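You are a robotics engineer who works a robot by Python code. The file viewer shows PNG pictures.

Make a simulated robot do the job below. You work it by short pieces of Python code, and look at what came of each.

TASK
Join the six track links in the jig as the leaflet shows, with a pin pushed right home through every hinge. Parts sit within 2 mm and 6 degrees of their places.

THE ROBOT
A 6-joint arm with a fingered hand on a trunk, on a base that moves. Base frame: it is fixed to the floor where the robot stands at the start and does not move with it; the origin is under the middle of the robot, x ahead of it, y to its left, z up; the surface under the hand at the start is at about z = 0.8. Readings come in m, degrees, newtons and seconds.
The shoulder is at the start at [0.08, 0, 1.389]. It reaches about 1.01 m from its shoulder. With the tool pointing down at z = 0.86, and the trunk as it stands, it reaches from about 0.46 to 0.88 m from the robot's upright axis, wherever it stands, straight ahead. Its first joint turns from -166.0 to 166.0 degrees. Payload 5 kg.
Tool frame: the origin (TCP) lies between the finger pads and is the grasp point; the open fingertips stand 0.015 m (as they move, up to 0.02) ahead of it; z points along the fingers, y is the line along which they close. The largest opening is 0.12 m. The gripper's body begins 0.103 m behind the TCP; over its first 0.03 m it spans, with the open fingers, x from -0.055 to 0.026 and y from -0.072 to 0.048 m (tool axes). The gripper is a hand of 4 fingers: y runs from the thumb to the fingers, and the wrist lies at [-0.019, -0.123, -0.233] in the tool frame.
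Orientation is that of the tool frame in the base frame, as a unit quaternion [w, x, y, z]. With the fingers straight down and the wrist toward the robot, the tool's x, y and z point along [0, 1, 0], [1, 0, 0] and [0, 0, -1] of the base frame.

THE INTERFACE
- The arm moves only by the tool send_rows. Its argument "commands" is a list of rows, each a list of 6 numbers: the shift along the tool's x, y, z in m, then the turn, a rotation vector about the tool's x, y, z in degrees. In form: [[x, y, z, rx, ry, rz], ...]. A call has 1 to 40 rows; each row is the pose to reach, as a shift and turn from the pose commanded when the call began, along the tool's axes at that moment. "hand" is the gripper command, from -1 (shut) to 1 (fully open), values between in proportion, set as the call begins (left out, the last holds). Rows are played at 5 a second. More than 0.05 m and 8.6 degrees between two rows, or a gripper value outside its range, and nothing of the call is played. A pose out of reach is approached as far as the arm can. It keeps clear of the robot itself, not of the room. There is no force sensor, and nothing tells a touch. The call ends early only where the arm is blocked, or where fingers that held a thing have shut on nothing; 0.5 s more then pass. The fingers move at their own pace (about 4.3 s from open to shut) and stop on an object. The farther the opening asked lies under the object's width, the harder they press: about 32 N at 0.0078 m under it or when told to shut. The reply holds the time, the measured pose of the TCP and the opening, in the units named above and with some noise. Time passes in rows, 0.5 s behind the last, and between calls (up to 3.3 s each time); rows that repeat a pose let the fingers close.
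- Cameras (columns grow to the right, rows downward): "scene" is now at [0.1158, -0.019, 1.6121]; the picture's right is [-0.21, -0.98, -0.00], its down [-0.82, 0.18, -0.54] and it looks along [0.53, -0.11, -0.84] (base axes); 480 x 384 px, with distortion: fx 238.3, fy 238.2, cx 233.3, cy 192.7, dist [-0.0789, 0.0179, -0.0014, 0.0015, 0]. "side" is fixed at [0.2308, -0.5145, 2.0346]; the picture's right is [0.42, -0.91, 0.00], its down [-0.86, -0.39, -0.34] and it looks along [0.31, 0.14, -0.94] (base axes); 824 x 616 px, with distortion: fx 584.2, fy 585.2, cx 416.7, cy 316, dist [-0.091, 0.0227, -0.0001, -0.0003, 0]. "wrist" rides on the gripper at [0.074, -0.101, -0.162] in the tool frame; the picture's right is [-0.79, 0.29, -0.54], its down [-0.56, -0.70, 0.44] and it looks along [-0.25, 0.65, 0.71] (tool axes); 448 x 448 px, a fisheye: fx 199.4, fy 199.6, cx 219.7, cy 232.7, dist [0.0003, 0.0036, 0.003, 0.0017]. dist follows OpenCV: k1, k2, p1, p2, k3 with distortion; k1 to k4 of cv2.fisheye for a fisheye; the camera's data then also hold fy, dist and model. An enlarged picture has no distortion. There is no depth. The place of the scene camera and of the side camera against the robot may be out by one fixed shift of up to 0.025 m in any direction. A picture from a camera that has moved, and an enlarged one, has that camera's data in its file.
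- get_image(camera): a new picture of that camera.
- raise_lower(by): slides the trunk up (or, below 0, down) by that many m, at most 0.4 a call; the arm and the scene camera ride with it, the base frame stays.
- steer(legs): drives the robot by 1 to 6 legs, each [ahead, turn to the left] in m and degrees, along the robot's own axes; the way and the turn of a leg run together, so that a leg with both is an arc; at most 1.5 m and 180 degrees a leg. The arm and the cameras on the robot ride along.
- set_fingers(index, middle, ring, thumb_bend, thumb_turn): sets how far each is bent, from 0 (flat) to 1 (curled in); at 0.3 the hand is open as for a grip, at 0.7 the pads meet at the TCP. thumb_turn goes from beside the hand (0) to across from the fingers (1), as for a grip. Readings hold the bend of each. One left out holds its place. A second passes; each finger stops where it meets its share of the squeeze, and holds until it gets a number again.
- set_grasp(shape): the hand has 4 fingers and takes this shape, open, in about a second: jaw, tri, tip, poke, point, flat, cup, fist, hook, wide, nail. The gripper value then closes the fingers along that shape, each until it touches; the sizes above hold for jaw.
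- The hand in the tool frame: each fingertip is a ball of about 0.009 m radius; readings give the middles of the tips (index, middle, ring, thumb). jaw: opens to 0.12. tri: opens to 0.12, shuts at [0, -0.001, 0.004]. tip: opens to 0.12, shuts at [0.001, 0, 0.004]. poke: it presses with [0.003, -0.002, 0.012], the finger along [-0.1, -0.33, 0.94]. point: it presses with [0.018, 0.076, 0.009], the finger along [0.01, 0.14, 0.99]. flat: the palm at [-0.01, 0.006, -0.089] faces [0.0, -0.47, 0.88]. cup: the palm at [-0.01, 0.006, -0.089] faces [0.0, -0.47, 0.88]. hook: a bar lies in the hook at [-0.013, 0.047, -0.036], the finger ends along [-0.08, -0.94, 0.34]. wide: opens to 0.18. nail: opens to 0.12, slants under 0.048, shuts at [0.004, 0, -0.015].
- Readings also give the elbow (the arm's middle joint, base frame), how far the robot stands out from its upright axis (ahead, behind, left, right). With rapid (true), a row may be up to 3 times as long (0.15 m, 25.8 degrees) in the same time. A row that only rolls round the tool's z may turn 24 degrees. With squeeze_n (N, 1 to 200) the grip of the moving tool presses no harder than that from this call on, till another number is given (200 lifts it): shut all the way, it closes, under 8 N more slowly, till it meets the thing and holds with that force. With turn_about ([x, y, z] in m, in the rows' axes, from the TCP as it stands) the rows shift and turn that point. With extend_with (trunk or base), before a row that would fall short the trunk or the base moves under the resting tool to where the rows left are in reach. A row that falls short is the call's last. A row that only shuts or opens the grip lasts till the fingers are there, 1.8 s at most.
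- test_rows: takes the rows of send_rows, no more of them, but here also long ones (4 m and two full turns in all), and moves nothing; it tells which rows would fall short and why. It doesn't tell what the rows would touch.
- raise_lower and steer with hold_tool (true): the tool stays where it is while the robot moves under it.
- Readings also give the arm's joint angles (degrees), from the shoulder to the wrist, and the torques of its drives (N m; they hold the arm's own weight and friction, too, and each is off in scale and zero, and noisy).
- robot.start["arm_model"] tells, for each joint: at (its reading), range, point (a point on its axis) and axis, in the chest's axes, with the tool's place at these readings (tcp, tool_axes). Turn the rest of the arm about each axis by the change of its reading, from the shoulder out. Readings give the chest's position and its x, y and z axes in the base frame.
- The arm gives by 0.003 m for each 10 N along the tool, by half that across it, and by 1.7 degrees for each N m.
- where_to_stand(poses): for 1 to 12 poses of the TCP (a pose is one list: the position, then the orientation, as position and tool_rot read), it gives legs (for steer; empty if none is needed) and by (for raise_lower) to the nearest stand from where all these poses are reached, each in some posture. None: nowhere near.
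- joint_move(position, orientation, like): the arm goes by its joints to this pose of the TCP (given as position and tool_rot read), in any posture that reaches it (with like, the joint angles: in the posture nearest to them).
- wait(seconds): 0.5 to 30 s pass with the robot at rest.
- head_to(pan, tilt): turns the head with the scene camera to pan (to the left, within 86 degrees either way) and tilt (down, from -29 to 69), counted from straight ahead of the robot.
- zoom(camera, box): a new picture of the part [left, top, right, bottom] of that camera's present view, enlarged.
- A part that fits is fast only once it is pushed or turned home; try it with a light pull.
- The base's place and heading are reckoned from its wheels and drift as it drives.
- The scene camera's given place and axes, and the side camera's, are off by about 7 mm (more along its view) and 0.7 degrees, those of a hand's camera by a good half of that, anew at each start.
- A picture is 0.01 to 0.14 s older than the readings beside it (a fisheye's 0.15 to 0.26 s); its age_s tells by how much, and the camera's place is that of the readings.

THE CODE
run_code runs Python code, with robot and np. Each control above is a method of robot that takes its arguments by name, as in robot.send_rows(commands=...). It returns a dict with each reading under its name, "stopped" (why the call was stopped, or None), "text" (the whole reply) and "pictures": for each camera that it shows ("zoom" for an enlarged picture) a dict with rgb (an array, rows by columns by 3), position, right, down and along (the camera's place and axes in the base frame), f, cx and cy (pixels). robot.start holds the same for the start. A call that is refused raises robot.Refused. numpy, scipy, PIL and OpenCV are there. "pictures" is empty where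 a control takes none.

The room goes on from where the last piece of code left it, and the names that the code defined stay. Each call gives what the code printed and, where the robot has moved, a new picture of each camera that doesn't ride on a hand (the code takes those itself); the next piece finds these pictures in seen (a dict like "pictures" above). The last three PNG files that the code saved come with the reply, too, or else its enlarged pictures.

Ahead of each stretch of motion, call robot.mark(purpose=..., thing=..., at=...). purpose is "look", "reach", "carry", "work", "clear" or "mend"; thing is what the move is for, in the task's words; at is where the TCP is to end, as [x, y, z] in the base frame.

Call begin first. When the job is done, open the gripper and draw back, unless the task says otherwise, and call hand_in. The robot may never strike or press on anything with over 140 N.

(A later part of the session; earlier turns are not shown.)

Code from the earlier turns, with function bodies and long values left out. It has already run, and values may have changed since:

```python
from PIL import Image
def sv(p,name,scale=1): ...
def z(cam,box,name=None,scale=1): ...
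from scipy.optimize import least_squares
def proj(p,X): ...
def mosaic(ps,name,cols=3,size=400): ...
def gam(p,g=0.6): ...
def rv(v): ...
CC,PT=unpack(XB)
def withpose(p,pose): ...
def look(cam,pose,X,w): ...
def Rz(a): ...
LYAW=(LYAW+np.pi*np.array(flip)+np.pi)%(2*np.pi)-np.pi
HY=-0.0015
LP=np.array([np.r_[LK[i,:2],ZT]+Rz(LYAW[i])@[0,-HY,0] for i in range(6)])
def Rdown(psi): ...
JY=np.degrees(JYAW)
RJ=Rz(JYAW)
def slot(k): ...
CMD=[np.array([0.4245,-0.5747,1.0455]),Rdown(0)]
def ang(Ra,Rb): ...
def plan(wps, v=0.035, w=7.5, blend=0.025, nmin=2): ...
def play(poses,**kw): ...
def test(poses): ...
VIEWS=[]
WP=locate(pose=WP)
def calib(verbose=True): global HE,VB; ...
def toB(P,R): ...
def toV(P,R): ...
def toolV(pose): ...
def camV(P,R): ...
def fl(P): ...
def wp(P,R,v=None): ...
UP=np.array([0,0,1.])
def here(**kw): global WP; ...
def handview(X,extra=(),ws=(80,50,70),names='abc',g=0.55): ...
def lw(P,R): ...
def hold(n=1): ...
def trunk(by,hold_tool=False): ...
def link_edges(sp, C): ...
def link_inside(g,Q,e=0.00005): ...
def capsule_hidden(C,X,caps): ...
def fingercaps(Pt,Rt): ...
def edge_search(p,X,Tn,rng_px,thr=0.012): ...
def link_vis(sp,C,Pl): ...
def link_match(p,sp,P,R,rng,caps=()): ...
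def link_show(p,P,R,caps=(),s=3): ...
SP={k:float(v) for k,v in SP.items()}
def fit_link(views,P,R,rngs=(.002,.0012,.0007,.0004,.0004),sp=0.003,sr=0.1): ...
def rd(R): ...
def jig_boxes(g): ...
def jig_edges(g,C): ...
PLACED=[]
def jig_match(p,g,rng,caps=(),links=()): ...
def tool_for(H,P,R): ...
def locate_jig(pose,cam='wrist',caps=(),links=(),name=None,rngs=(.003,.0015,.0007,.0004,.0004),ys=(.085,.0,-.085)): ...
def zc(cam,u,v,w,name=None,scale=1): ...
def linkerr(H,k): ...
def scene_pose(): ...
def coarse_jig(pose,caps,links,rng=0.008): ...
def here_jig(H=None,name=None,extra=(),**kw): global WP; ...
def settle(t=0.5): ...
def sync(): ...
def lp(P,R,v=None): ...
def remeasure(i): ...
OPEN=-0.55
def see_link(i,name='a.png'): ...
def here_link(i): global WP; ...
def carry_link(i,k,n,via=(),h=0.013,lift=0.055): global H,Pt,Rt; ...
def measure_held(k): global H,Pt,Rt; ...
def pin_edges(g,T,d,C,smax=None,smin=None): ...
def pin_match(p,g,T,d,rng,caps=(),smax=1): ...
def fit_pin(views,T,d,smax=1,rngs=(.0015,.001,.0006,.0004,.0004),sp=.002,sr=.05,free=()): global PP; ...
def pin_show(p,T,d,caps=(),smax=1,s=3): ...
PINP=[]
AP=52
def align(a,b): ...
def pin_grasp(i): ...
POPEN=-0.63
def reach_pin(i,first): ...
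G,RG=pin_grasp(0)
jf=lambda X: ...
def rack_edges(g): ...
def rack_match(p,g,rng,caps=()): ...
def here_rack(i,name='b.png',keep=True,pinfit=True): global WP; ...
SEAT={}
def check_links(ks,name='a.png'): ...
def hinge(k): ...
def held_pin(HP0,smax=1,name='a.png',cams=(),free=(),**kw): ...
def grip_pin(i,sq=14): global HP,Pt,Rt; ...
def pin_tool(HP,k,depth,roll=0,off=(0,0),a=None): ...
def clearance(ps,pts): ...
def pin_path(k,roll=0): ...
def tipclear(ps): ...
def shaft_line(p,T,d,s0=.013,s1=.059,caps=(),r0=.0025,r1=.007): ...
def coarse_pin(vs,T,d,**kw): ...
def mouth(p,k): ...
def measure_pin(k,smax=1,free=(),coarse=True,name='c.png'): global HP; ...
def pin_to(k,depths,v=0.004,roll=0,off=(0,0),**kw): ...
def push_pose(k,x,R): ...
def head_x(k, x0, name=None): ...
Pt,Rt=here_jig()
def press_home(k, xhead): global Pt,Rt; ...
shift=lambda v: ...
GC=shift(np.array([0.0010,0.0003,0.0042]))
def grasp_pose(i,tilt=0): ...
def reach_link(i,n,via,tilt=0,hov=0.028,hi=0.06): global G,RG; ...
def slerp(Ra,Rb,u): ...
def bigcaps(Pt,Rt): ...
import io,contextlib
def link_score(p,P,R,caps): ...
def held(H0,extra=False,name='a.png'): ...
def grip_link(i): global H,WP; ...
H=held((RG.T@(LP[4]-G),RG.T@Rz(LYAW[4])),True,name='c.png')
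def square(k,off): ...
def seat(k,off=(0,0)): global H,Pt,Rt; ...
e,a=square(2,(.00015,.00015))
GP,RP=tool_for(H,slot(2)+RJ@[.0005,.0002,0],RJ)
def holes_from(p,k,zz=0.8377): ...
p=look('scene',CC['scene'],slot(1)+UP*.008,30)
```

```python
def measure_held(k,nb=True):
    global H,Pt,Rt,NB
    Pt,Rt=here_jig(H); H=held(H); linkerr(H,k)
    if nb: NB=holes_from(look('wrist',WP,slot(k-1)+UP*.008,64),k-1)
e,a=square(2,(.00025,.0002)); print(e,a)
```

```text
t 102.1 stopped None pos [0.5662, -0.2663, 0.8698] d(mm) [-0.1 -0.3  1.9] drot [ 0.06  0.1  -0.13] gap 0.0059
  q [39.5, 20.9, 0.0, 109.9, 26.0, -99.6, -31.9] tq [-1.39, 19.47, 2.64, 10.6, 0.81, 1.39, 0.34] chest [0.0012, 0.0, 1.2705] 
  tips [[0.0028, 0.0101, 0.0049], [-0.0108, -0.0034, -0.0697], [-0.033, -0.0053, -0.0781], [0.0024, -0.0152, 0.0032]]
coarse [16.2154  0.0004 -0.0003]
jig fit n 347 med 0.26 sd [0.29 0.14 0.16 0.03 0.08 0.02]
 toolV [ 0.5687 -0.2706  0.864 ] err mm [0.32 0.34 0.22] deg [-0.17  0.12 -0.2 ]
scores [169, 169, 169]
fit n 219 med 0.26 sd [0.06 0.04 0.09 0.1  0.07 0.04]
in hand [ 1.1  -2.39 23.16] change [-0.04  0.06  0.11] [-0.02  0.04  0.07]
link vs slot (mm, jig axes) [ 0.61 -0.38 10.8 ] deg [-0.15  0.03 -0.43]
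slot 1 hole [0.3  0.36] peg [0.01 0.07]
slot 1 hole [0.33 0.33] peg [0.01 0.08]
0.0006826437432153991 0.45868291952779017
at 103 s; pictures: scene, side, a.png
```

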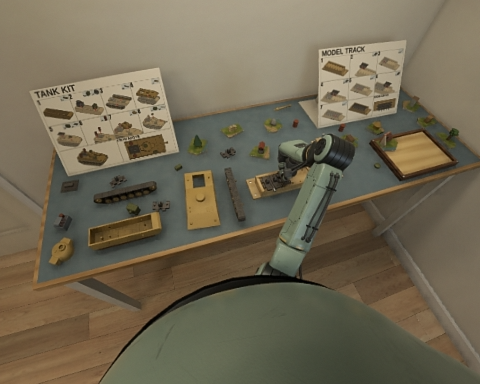

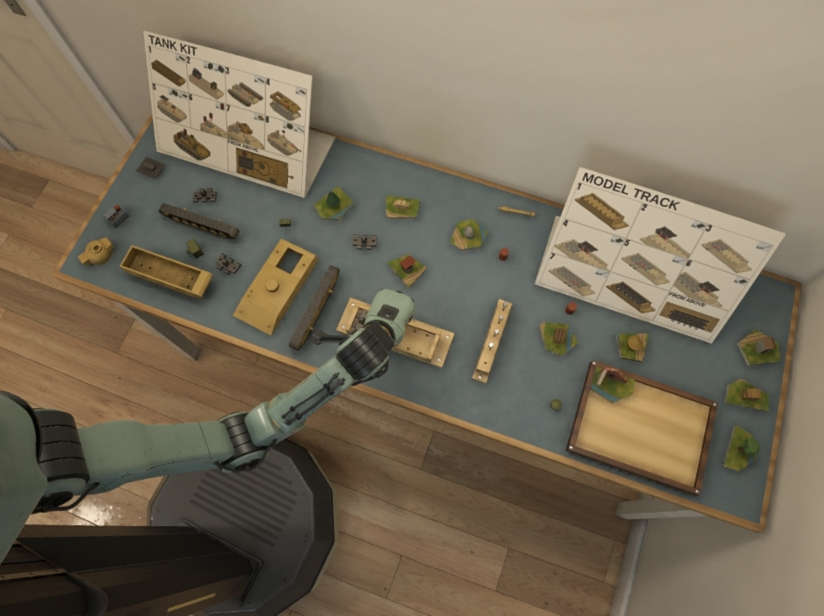

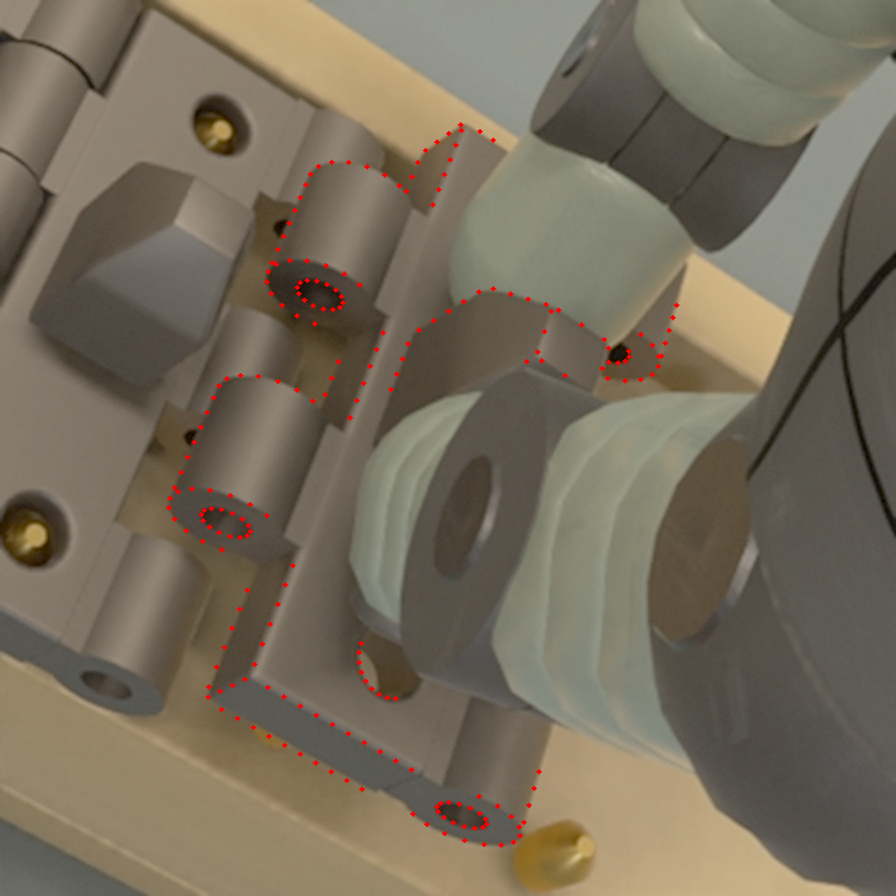

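```python
def mesh(k,off):
    sync(); GP,RP=tool_for(H,slot(k)+RJ@[off[0],off[1],0],RJ)
    play(plan([lp(GP+UP*0.0103,RP,0.002),lp(GP+UP*0.0068,RP,0.003)],w=2)); settle(); measure_held(k,False)
    e=RJ.T@(Pt+Rt@H[0]-slot(k)); return e[2]<0.0076 and ang(Rt@H[1],RJ)<1.3
def down(k):
    e=RJ.T@(Pt+Rt@H[0]-slot(k)); c=np.clip(e[:2],-.0003,.0003)-e[:2]
    play(plan([(CMD[0]+RJ@[c[0],c[1],-e[2]-0.0006],CMD[1],0.003)])); settle(); measure_held(k,False); VIEWS.pop()
robot.mark(purpose='carry',thing='track link 3',at=fl(CMD[0]-UP*0.011))
if mesh(2,(.00035,0.0)): down(2)
```

```text
t 103.5 stopped None pos [0.5661, -0.267, 0.864] d(mm) [ 0.  -1.3  0.1] drot [-0.1   0.12 -0.07] gap 0.0056
  q [39.6, 20.6, 0.0, 109.4, 26.3, -99.1, -32.7] tq [-1.35, 20.01, 2.48, 10.04, 0.71, 1.3, 0.3] chest [0.0012, 0.0, 1.2705] 
  tips [[0.003, 0.0112, 0.0051], [-0.0108, -0.0034, -0.0697], [-0.033, -0.0053, -0.0781], [0.0008, -0.0156, 0.0033]]
coarse [15.627  -0.0003 -0.0003]
jig fit n 331 med 0.28 sd [0.28 0.14 0.16 0.03 0.08 0.02]
 toolV [ 0.5683 -0.2704  0.8595] err mm [ 0.12  0.14 -0.29] deg [-0.31  0.2  -0.15]
scores [148, 147, 147]
fit n 219 med 0.27 sd [0.06 0.04 0.1  0.1  0.08 0.05]
in hand [ 1.05 -2.38 23.15] change [-0.05  0.01 -0.01] [ 0.06  0.71 -1.07]
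link vs slot (mm, jig axes) [ 0.11 -0.28  6.31] deg [0.55 0.14 1.13]
t 105.2 stopped None pos [0.5666, -0.2657, 0.8576] d(mm) [ 0.5 -0.   0.6] drot [-0.1   0.12 -0.07] gap 0.0056
  q [39.6, 20.1, 0.0, 108.9, 26.2, -98.3, -33.1] tq [-0.69, 19.34, 2.75, 10.08, 0.69, 1.38, 0.22] chest [0.0011, 0.0001, 1.2705] 
  tips [[0.0026, 0.0103, 0.0047], [-0.0108, -0.0034, -0.0697], [-0.033, -0.0053, -0.0781], [0.0008, -0.0156, 0.0033]]
coarse [14.6015  0.0004 -0.0003]
jig fit n 309 med 0.26 sd [0.25 0.13 0.16 0.03 0.07 0.02]
 toolV [ 0.5683 -0.2703  0.8535] err mm [0.15 0.29 0.65] deg [-0.33  0.13 -0.17]
scores [105, 114, 108]
fit n 197 med 0.47 sd [0.07 0.05 0.11 0.1  0.08 0.05]
in hand [ 1.18 -2.18 23.65] change [0.13 0.2  0.5 ] [0.09 0.01 0.78]
link vs slot (mm, jig axes) [ 0.38 -0.01 -0.16] deg [0.56 0.16 0.33]
at 106 s; pictures: scene, side, a.png
```

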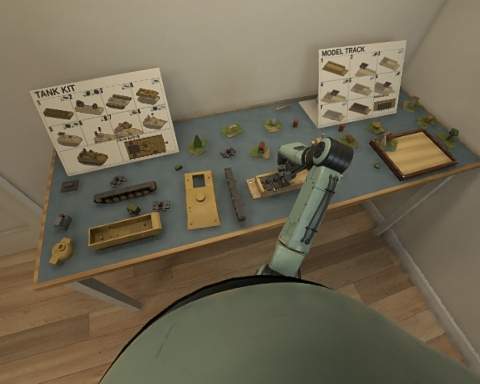

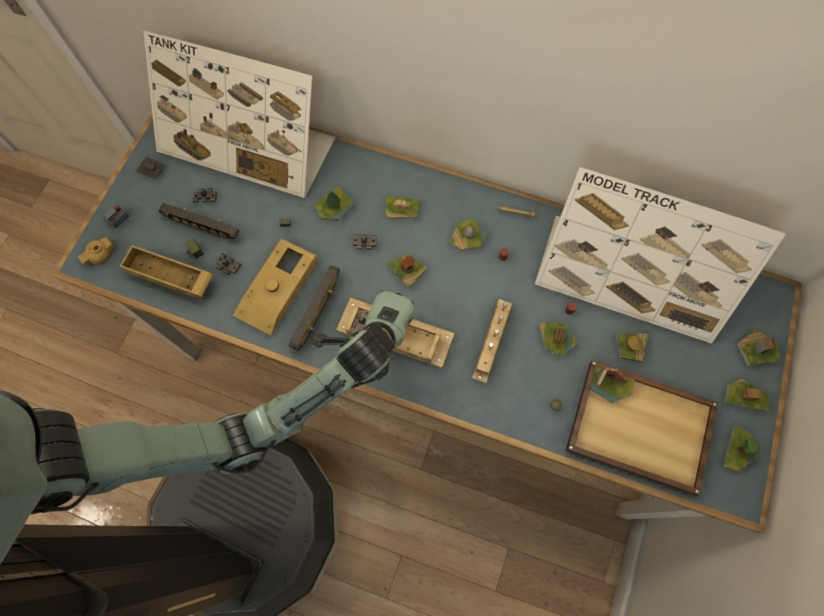

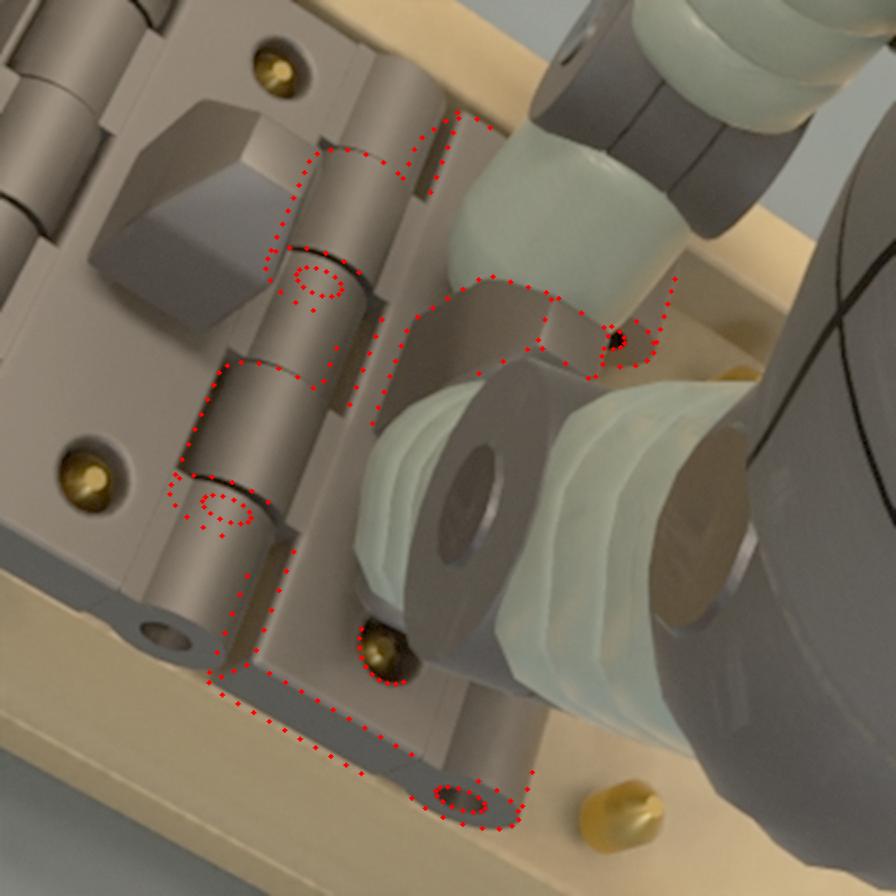

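```python
PLACED.append(2); scene_pose()
# heights of the things on the way
pa=withpose(z('side',[60,130,330,330]),CC['side']); pb=withpose(z('scene',[70,150,260,260],'b.png',2),CC['scene'])
G,RG=grasp_pose(1,-12)
def via1(G,RG): return [(CMD[0]+UP*0.036,CMD[1],0.016)]
r=test(plan(via1(G,RG)+[wp(G+UP*0.07,RG),wp(G,RG)])); assert 'every row' in r['text']
def release_link(n,hand=None):
    robot.mark(purpose='clear',thing='track link %d'%n,at=fl(CMD[0]+UP*0.03)); play(hold(),hand=OPEN if hand is None else hand)
release_link(3)
reach_link(1,4,via1,tilt=-12,hi=0.07)
sv(robot.get_image(camera='wrist')['pictures']['wrist'],'c.png',2)
```

```text
locate {'L0_0': 0.04, 'L0_1': 0.05, 'L1_0': 0.05, 'L1_1': 0.05, 'L2_0': 0.02, 'L2_1': 0.07, 'sj0': 0.16, 'sj1': 0.02} sd [0.54 0.57 0.52 0.03 0.05 0.02]
test 19 every row is in reach
fingertips at the last pose, as now bent (base frame): [[0.561, 0.165, 0.818], [0.557, 0.152, 0.894], [0.576, 0.147, 0.906], [0.559, 0.139, 0.82]]
t 107.4 stopped None pos [0.5663, -0.2659, 0.8576] d(mm) [ 0.2 -0.2  0.6] drot [-0.1   0.12 -0.07] gap 0.0286
  q [39.6, 20.1, 0.0, 108.9, 26.2, -98.3, -33.1] tq [-0.8, 19.49, 2.3, 10.54, 0.94, 1.39, 0.34] chest [0.001, 0.0, 1.2705] 
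  tips [[0.0007, 0.0229, 0.0055], [-0.0104, -0.0046, -0.0558], [-0.0328, -0.008, -0.0655], [0.0006, -0.0259, 0.0043]]
link 1 [(True, array([-0.01, -0.01,  0.  ])), (True, array([-0.02,  0.  ,  0.  ]))]
test 19 every row is in reach
fingertips at the last pose, as now bent (base frame): [[0.564, 0.177, 0.846], [0.56, 0.15, 0.908], [0.579, 0.144, 0.922], [0.559, 0.128, 0.847]]
t 111.5 stopped None pos [0.5625, 0.1538, 0.8498] d(mm) [ 1.4 -0.6 -0.8] drot [-0.12 -0.12 -0.31] gap 0.0267
  q [-4.8, 16.5, 0.0, 113.7, 35.1, -106.4, -64.5] tq [-0.95, 16.96, 2.23, 10.09, 1.02, 1.07, 0.22] chest [0.0011, 0.0001, 1.2705] 
  tips [[0.0007, 0.0229, 0.0055], [-0.0104, -0.0046, -0.0558], [-0.0328, -0.008, -0.0655], [0.0001, -0.024, 0.0042]]
fit n 325 med 0.37 sd [0.07 0.05 0.11 0.06 0.08 0.04]
link 1 off [-0.28 -0.27  0.6 ] [0.05 0.23 0.18]
hover err [ 0.28  0.27 -0.6 ]
at 112 s; pictures: scene, side, b.png, a.png, c.png
```

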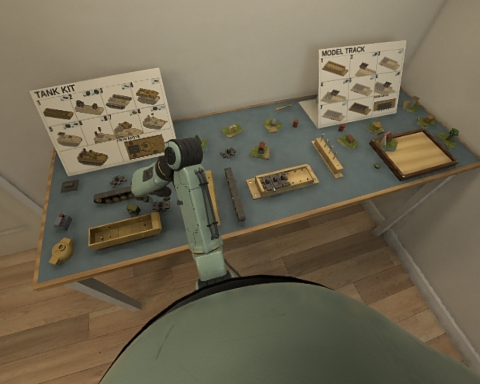

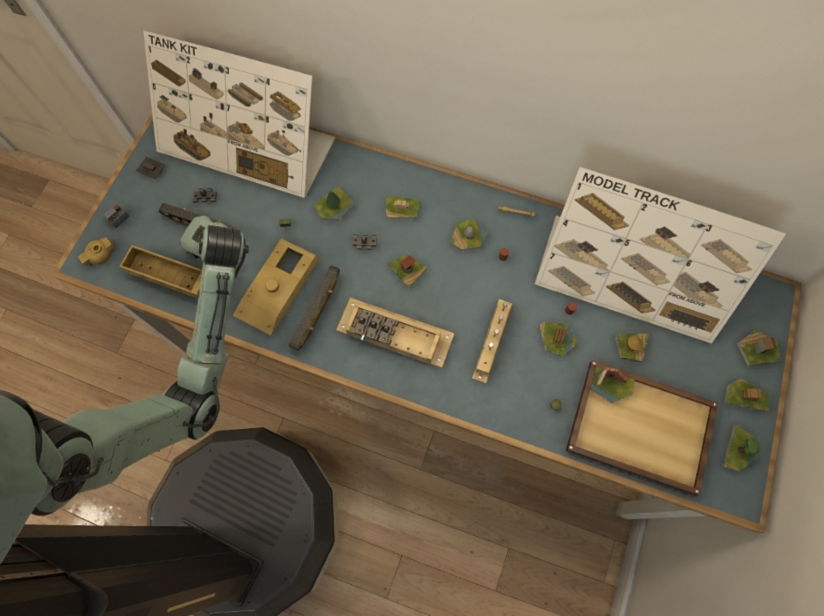

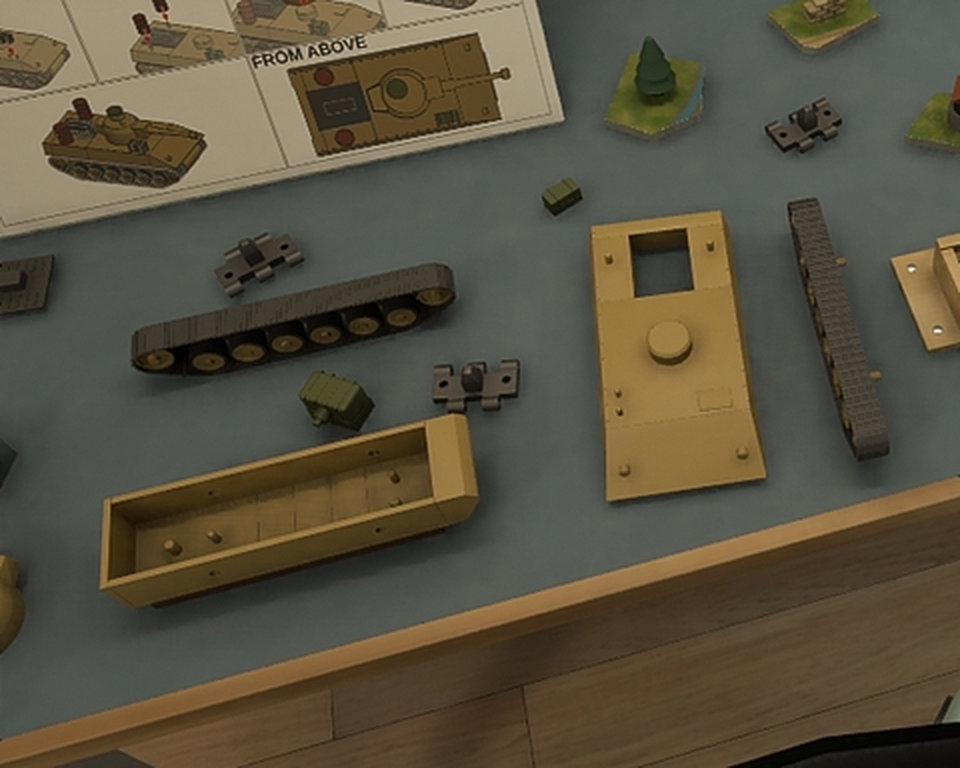

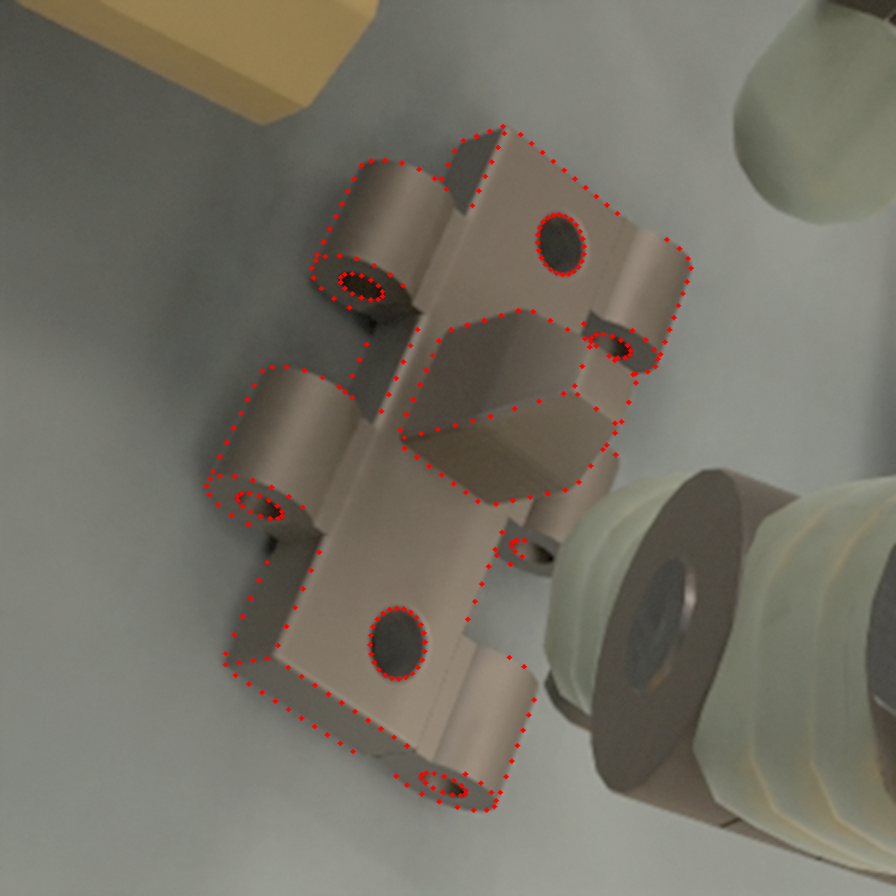

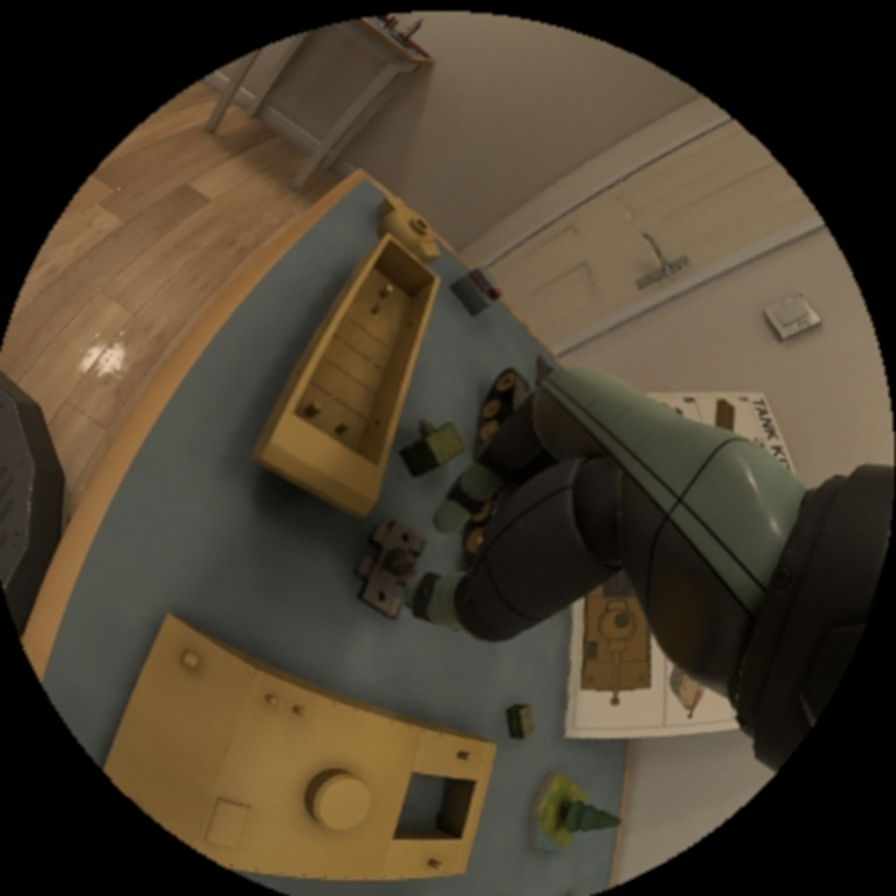

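```python
def seats(ks):
    for k in ks:
        with contextlib.redirect_stdout(io.StringIO()): SEAT[k]=holes_from(look('side',CC['side'],slot(k),50),k)
        print('slot',k,'hole-peg mm',SEAT[k].tolist())
seats([0,1,2]); head_x(0,0)
grip_link(1)
def via_left(k):
    GP,RP=tool_for(H,slot(k),RJ); return [wp(GP+UP*0.046+RJ[:,1]*0.008,RP)]
carry_link(1,3,4,via=via_left(3),lift=0.072,h=0.0122)
```

```text
slot 0 hole-peg mm [[0.38, 0.09000000000000001], [0.35, 0.09]]
slot 1 hole-peg mm [[0.05, 0.41000000000000003], [0.04, 0.34]]
slot 2 hole-peg mm [[0.38, -0.19], [0.37, -0.2]]
hinge 0 head underside at 0.35 mm (pair 0.30)
t 113.4 stopped None pos [0.5613, 0.1533, 0.8243] d(mm) [ 0.5 -0.8  1.1] drot [-0.13 -0.23 -0.2 ] gap 0.0268
  q [-4.8, 14.5, 0.0, 111.6, 34.5, -103.0, -67.0] tq [-0.88, 15.84, 2.64, 8.6, 0.87, 0.83, 0.23] chest [0.0011, 0.0001, 1.2705] 
  tips [[0.0007, 0.0229, 0.0055], [-0.0104, -0.0046, -0.0558], [-0.0328, -0.008, -0.0655], [0.0001, -0.024, 0.0042]]
t 114.9 stopped None pos [0.5611, 0.1532, 0.8242] d(mm) [ 0.3 -0.9  1. ] drot [-0.01 -0.13 -0.19] gap 0.0082
  q [-4.7, 14.4, 0.0, 111.6, 34.5, -102.9, -66.9] tq [-1.02, 16.28, 2.7, 9.23, 0.84, 0.66, 0.27] chest [0.0009, 0.0001, 1.2705] 
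  tips [[0.0029, 0.0112, 0.0049], [-0.0108, -0.0041, -0.0622], [-0.0334, -0.008, -0.0716], [0.0003, -0.0147, 0.0025]]
scores [31, 69, 145, 144, 144, 144, 105, 60]
fit n 225 med 0.31 sd [0.07 0.05 0.09 0.08 0.13 0.06]
in hand [ 4.97 -1.97 23.36] change [ 0.95 -0.99  0.89] [-0.59 -0.1  -3.09]
test 22 every row is in reach
fingertips at the last pose, as now bent (base frame): [[0.58, -0.291, 0.865], [0.565, -0.291, 0.934], [0.561, -0.31, 0.947], [0.554, -0.293, 0.868]]
t 119.7 stopped None pos [0.5691, -0.2933, 0.8706] d(mm) [ 0.5 -1.   0.4] drot [-0.01 -0.03 -0.04] gap 0.0081
  q [36.1, 19.7, 0.0, 112.7, 13.5, -95.5, -35.2] tq [-1.33, 19.51, 2.71, 10.58, 0.49, 1.55, 0.29] chest [0.0013, -0.0001, 1.2705] 
  tips [[0.0029, 0.0112, 0.0049], [-0.0106, -0.0033, -0.069], [-0.0325, -0.0044, -0.077], [-0.0008, -0.0139, 0.0025]]
coarse [17.3052 -0.0003  0.0004]
jig fit n 348 med 0.44 sd [0.27 0.14 0.17 0.03 0.08 0.02]
 toolV [ 0.5708 -0.2969  0.8663] err mm [0.31 0.27 0.19] deg [-0.08  0.14  0.04]
scores [158, 159, 158]
fit n 228 med 0.28 sd [0.05 0.06 0.09 0.12 0.09 0.05]
in hand [ 5.2  -1.77 23.49] change [0.23 0.2  0.13] [ 0.96  0.13 -2.04]
link vs slot (mm, jig axes) [ 0.48  0.4  12.22] deg [0.16 1.49 1.84]
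slot 2 hole [ 0.43 -0.23] peg [0.18 0.1 ]
slot 2 hole [ 0.4  -0.13] peg [-0.07  0.26]
at 120 s; pictures: scene, side, c.png, a.png
```

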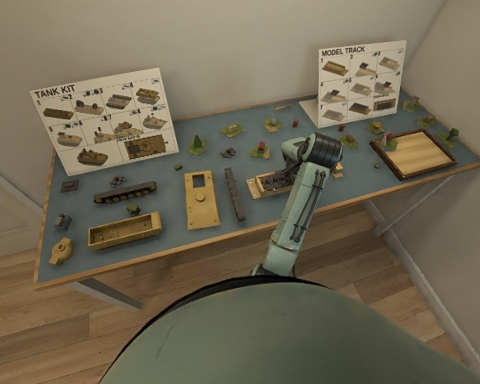

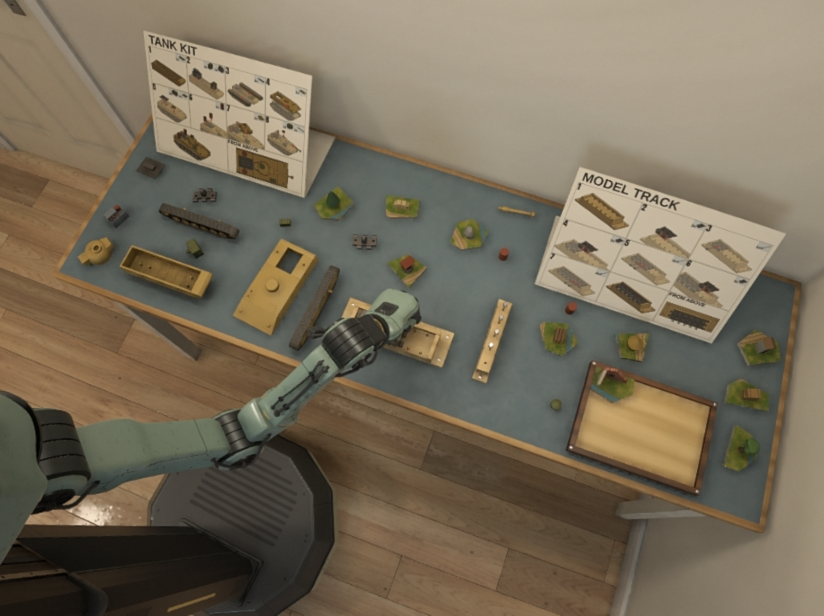

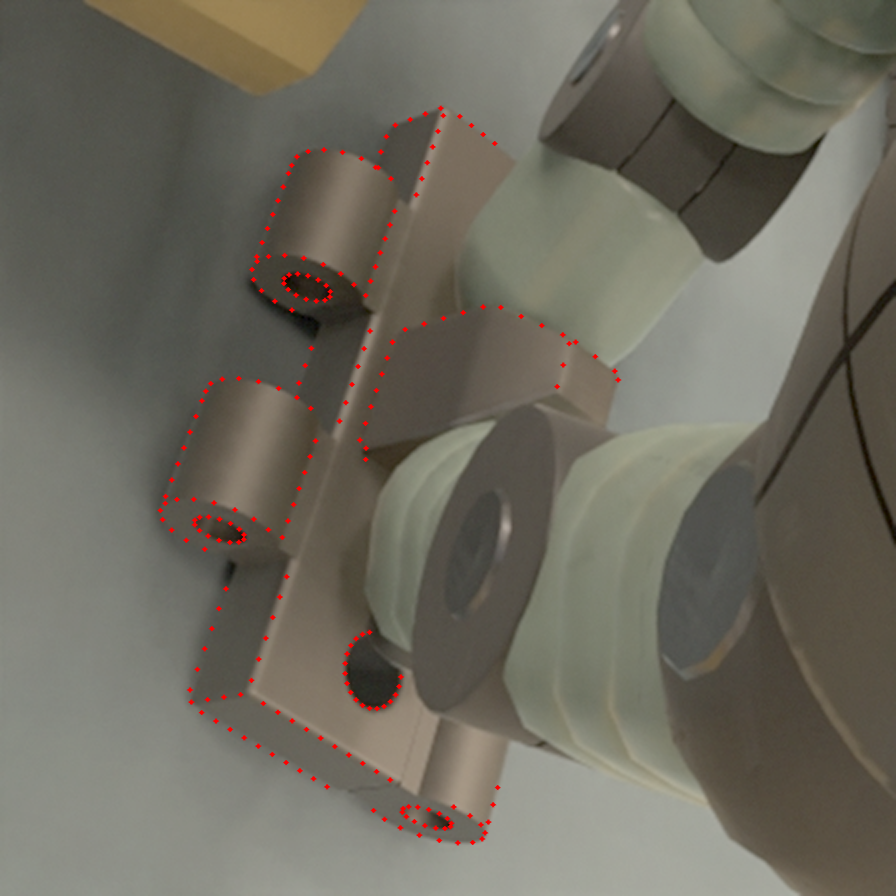

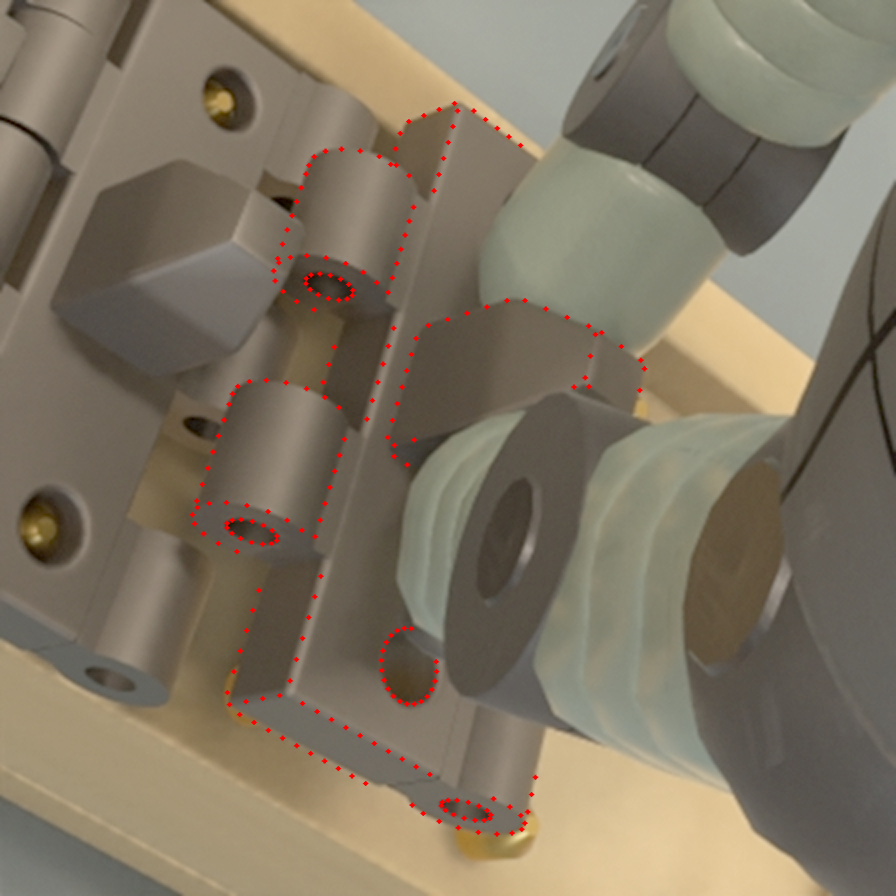

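```python
off=(.00033,-.00012)
e,a=square(3,off); print(e,a); assert e<0.001 and a<1.5
if mesh(3,off): down(3)
```

```text
t 121.0 stopped None pos [0.5672, -0.2943, 0.8699] d(mm) [-0.7 -1.5  1.1] drot [-0.13  0.14 -0.01] gap 0.0093
  q [36.1, 18.6, 0.0, 113.6, 12.8, -93.7, -33.8] tq [-1.63, 19.1, 2.68, 10.51, 0.48, 1.44, 0.34] chest [0.0012, -0.0002, 1.2705] 
  tips [[0.0029, 0.0112, 0.0049], [-0.0106, -0.0033, -0.069], [-0.0325, -0.0044, -0.077], [0.0013, -0.0142, 0.0031]]
coarse [16.4004 -0.0003  0.0004]
jig fit n 349 med 0.31 sd [0.27 0.12 0.17 0.03 0.08 0.02]
 toolV [ 0.5699 -0.2977  0.8648] err mm [0.18 0.06 0.14] deg [-0.33  0.33  0.  ]
scores [150, 64, 149]
fit n 224 med 0.3 sd [0.06 0.07 0.1  0.14 0.1  0.07]
in hand [ 5.86 -2.05 23.06] change [ 0.66 -0.28 -0.43] [1.04 0.16 2.56]
link vs slot (mm, jig axes) [-0.1   0.34 11.03] deg [ 0.04  0.67 -2.76]
slot 2 hole [ 0.41 -0.27] peg [0.15 0.06]
slot 2 hole [ 0.43 -0.21] peg [-0.01  0.17]
0.0006312812558824692 2.835287079613697
Traceback (most recent call last):
  File "code66", line 3, in <module>
    e,a=square(3,off); print(e,a); assert e<0.001 and a<1.5
                                          ^^^^^^^^^^^^^^^^^
AssertionError
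at 122 s; pictures: scene, side, a.png
```

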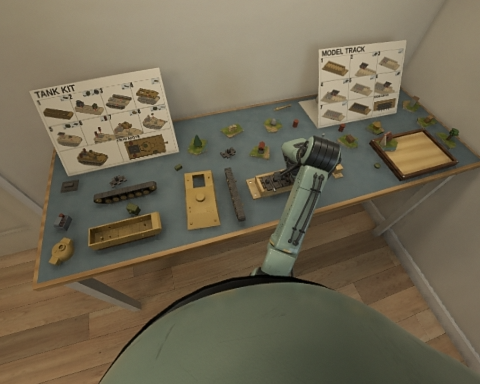

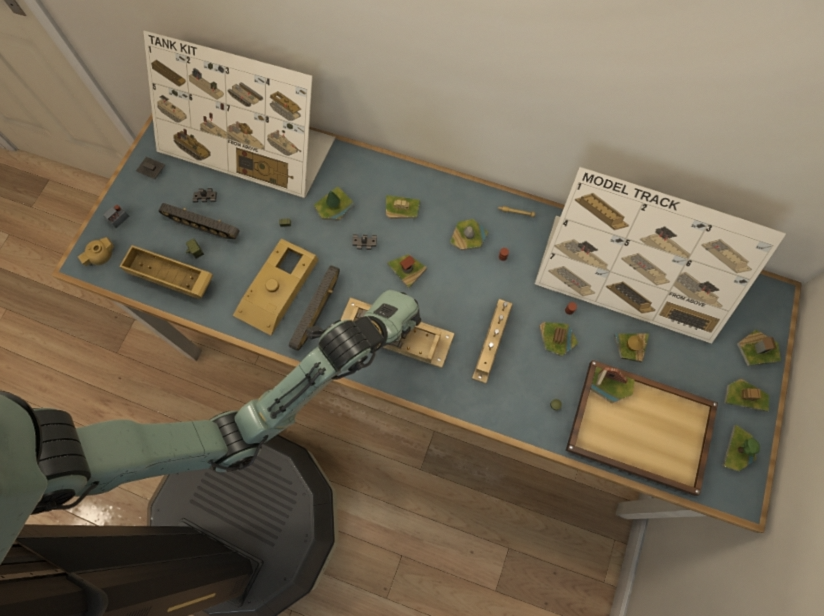

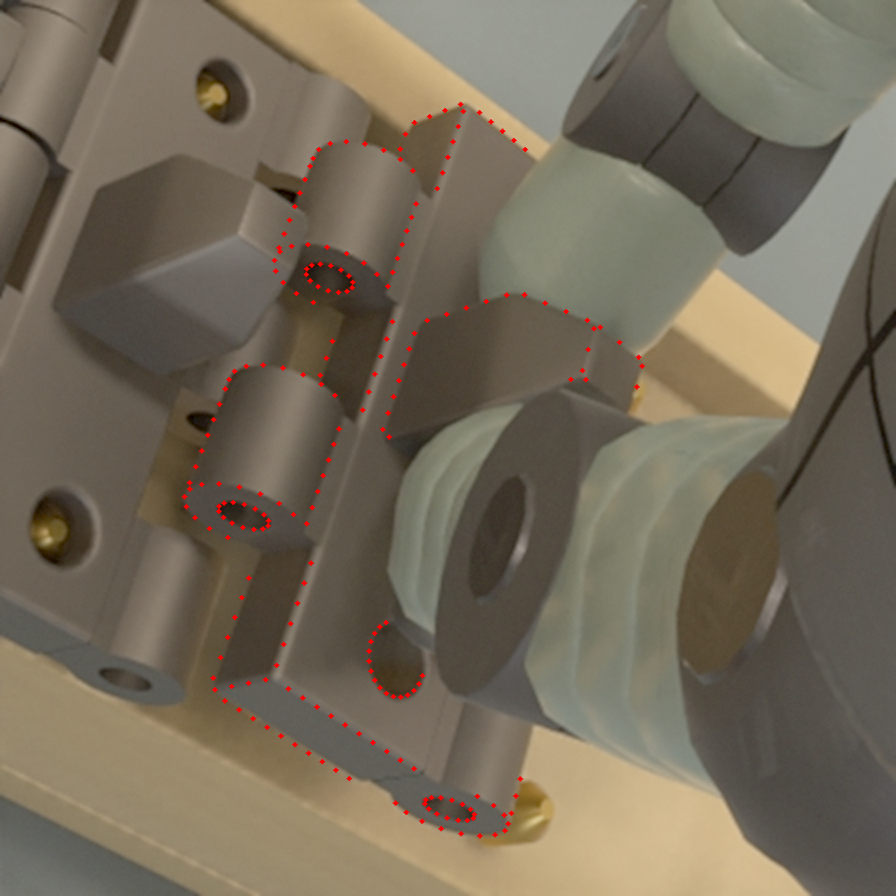

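```python
def mesh(k,off,yaw=0):
    sync(); GP,RP=tool_for(H,slot(k)+RJ@[off[0],off[1],0],Rz(np.radians(yaw))@RJ)
    play(plan([lp(GP+UP*0.0104,RP,0.002),lp(GP+UP*0.0066,RP,0.002)],w=2.5)); settle(); measure_held(k,False)
    e=RJ.T@(Pt+Rt@H[0]-slot(k)); a=rd(RJ.T@Rt@H[1]); return e[2]<0.0074 and np.abs(a[:2]).max()<1.5 and abs(a[2])<2.5
if mesh(3,(.0002,-.0001),-0.6): down(3)
```

```text
t 122.7 stopped None pos [0.5686, -0.294, 0.8654] d(mm) [ 0.6 -0.8  1. ] drot [-0.    0.08  0.12] gap 0.0093
  q [36.9, 18.3, 0.0, 113.0, 15.1, -92.9, -36.0] tq [-1.06, 18.83, 2.73, 10.46, 0.58, 1.59, 0.34] chest [0.0012, -0.0001, 1.2705] 
  tips [[0.0029, 0.0112, 0.0049], [-0.0106, -0.0033, -0.069], [-0.0325, -0.0044, -0.077], [0.0013, -0.0142, 0.0031]]
coarse [16.6698  0.0004 -0.0003]
jig fit n 362 med 0.48 sd [0.25 0.13 0.17 0.03 0.08 0.02]
 toolV [ 0.5701 -0.2983  0.8607] err mm [ 0.27 -0.22  0.41] deg [-0.08  0.33  0.08]
scores [147, 147, 145]
fit n 219 med 0.39 sd [0.06 0.06 0.1  0.14 0.11 0.06]
in hand [ 5.8  -2.01 23.13] change [-0.06  0.04  0.06] [-0.02 -0.05  0.07]
link vs slot (mm, jig axes) [ 0.31 -0.36  6.82] deg [ 0.2  -0.05 -0.59]
t 124.4 stopped None pos [0.5673, -0.2928, 0.8579] d(mm) [-0.7  0.3  0.9] drot [-0.09  0.17  0.19] gap 0.009
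  q [36.9, 17.6, 0.0, 112.6, 15.0, -91.9, -36.2] tq [-0.51, 17.77, 2.59, 8.89, 0.44, 1.42, 0.2] chest [0.0011, 0.0001, 1.2705] 
  tips [[0.0029, 0.0112, 0.0049], [-0.0106, -0.0033, -0.069], [-0.0325, -0.0044, -0.077], [0.0013, -0.0142, 0.0031]]
coarse [15.725  -0.0003  0.0004]
jig fit n 362 med 0.48 sd [0.21 0.13 0.15 0.03 0.07 0.02]
 toolV [ 0.5696 -0.2975  0.8537] err mm [-0.24  0.54  0.86] deg [-0.1   0.31  0.06]
scores [103, 104, 89]
fit n 180 med 0.46 sd [0.07 0.09 0.1  0.16 0.09 0.09]
in hand [ 5.63 -2.15 23.07] change [-0.16 -0.14 -0.06] [ 0.05  0.   -1.15]
link vs slot (mm, jig axes) [-0.3   0.36 -0.06] deg [0.17 0.22 0.5 ]
at 125 s; pictures: scene, side, a.png
```

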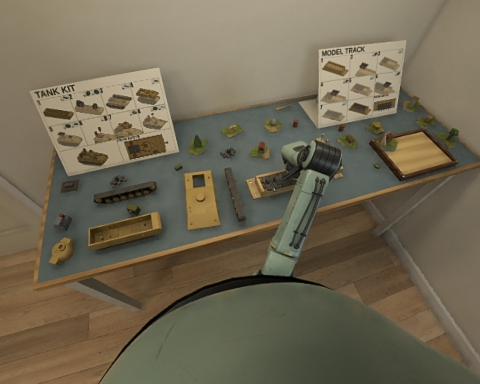

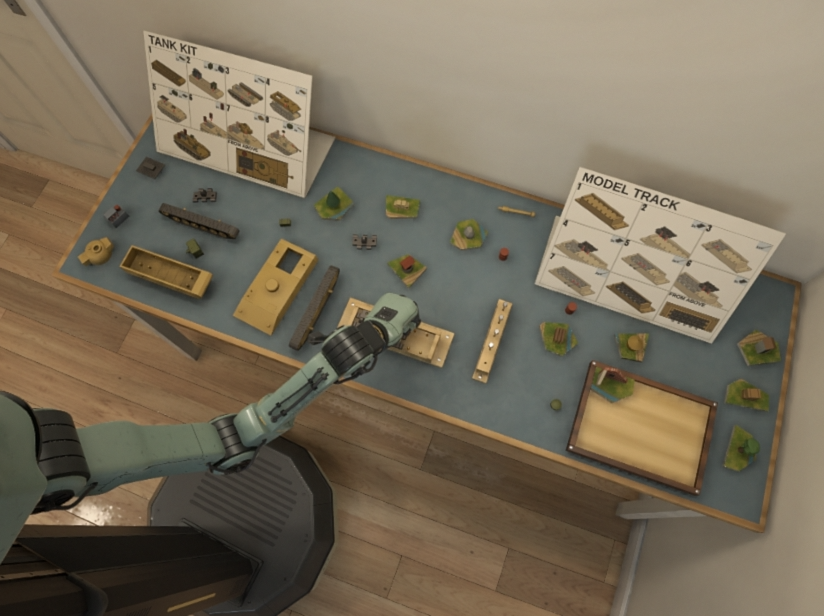

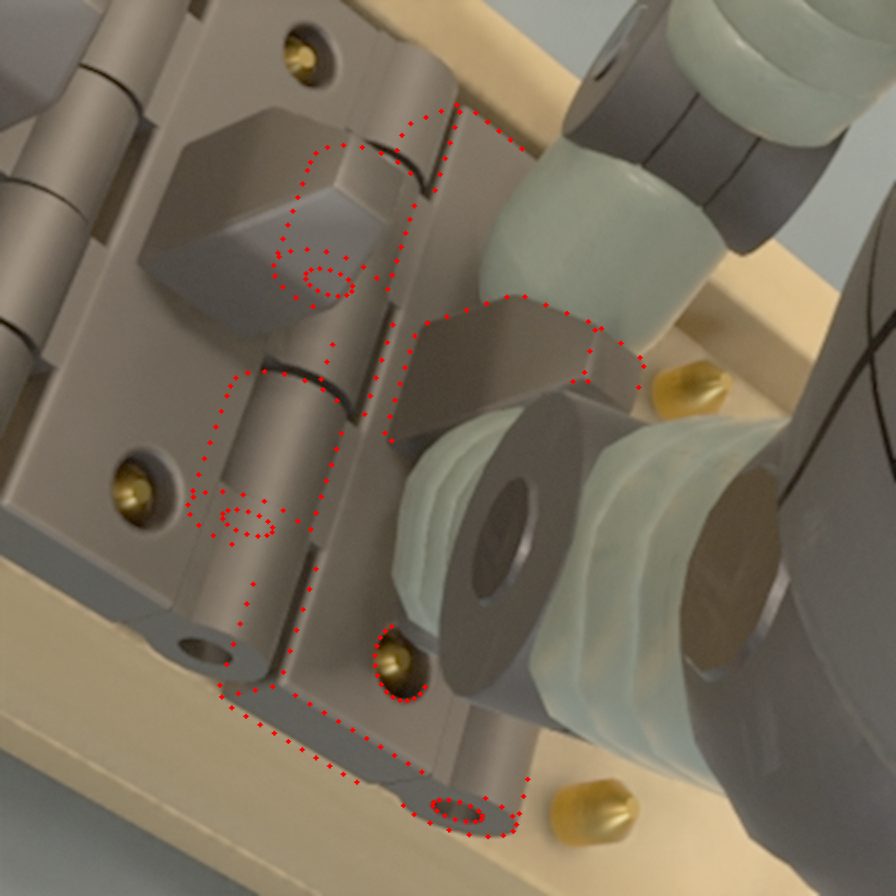

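```python
PLACED.append(3)
DN=rv([0,0,np.radians(-3.5)])@np.array([np.sin(np.radians(AP)),0,np.cos(np.radians(AP))])
def recheck_pin(i):
    p=look('side',CC['side'],PINP[i][0]-UP*.015,50); T,d=fit_pin([(p,())],*PINP[i],smax=.035,sp=.0005,sr=.01); print('pin',i,'moved',np.round((T-PINP[i][0])*1000,2))
recheck_pin(1)
release_link(4,POPEN)
reach_pin(1,[(CMD[0]+UP*0.032,CMD[1],0.014)])
Pt,Rt=here_rack(1); seats([0,1,2,3])
scene_pose(); mosaic([gam(look('side',CC['side'],slot(1)*.5+slot(2)*.5,90),.7),gam(look('scene',CC['scene'],slot(1)*.5+slot(2)*.5,50),.7)],'c.png',2,700)
```

```text
pin fit n [64] med 0.17 sd [0.17 0.02 0.49 0.25 0.13]
pin 1 moved [-0.11  0.69  0.11]
t 126.4 stopped None pos [0.5675, -0.293, 0.8583] d(mm) [-0.5  0.1  1.3] drot [-0.09  0.17  0.19] gap 0.0262
  q [36.9, 17.7, 0.0, 112.6, 15.0, -92.0, -36.2] tq [-0.7, 17.36, 2.7, 9.29, 0.24, 0.83, 0.34] chest [0.0011, 0.0001, 1.2705] 
  tips [[0.0014, 0.0205, 0.005], [-0.012, -0.0031, -0.0582], [-0.0329, -0.0074, -0.0666], [-0.0008, -0.0235, 0.0031]]
test 14 every row is in reach
fingertips at the last pose, as now bent (base frame): [[0.637, -0.469, 0.885], [0.588, -0.456, 0.932], [0.588, -0.464, 0.954], [0.603, -0.499, 0.885]]
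t 129.6 stopped None pos [0.6198, -0.482, 0.8862] d(mm) [ 0.8 -1.8 -0.9] drot [ 0.28 -0.25 -0.09] gap 0.0227
  q [53.6, 27.8, 0.0, 87.0, 46.9, -71.3, -110.5] tq [-0.78, 23.47, 2.43, 11.69, 1.41, 1.31, 0.4] chest [0.0012, -0.0001, 1.2705] 
  tips [[0.0014, 0.0205, 0.005], [-0.0115, -0.0057, -0.0557], [-0.0329, -0.0075, -0.0651], [0.0008, -0.0207, 0.0046]]
rack fit n [143, 151, 249] med 0.24
 toolV [ 0.62   -0.4859  0.8826] err mm [ 0.47 -0.37 -0.27] deg [ 0.16 -0.25 -0.04]
pin fit n [84] med 0.16 sd [0.39 0.13 0.11 0.27 0.06]
 pin off [-0.46  0.9   0.06]
slot 0 hole-peg mm [[0.38, 0.1], [0.35, 0.08000000000000002]]
slot 1 hole-peg mm [[0.05, 0.41000000000000003], [0.05, 0.35000000000000003]]
slot 2 hole-peg mm [[0.21000000000000002, -0.09], [0.21000000000000002, -0.03]]
slot 3 hole-peg mm [[-0.2, 0.05], [-0.24000000000000002, 0.23000000000000004]]
locate {'L0_0': 0.03, 'L0_1': 0.04, 'L2_0': 0.02, 'L2_1': 0.01, 'sj0': 0.15, 'sj1': 0.1} sd [1.02 1.74 1.18 0.08 0.1  0.07]
at 130 s; pictures: scene, side, b.png, c.png
```

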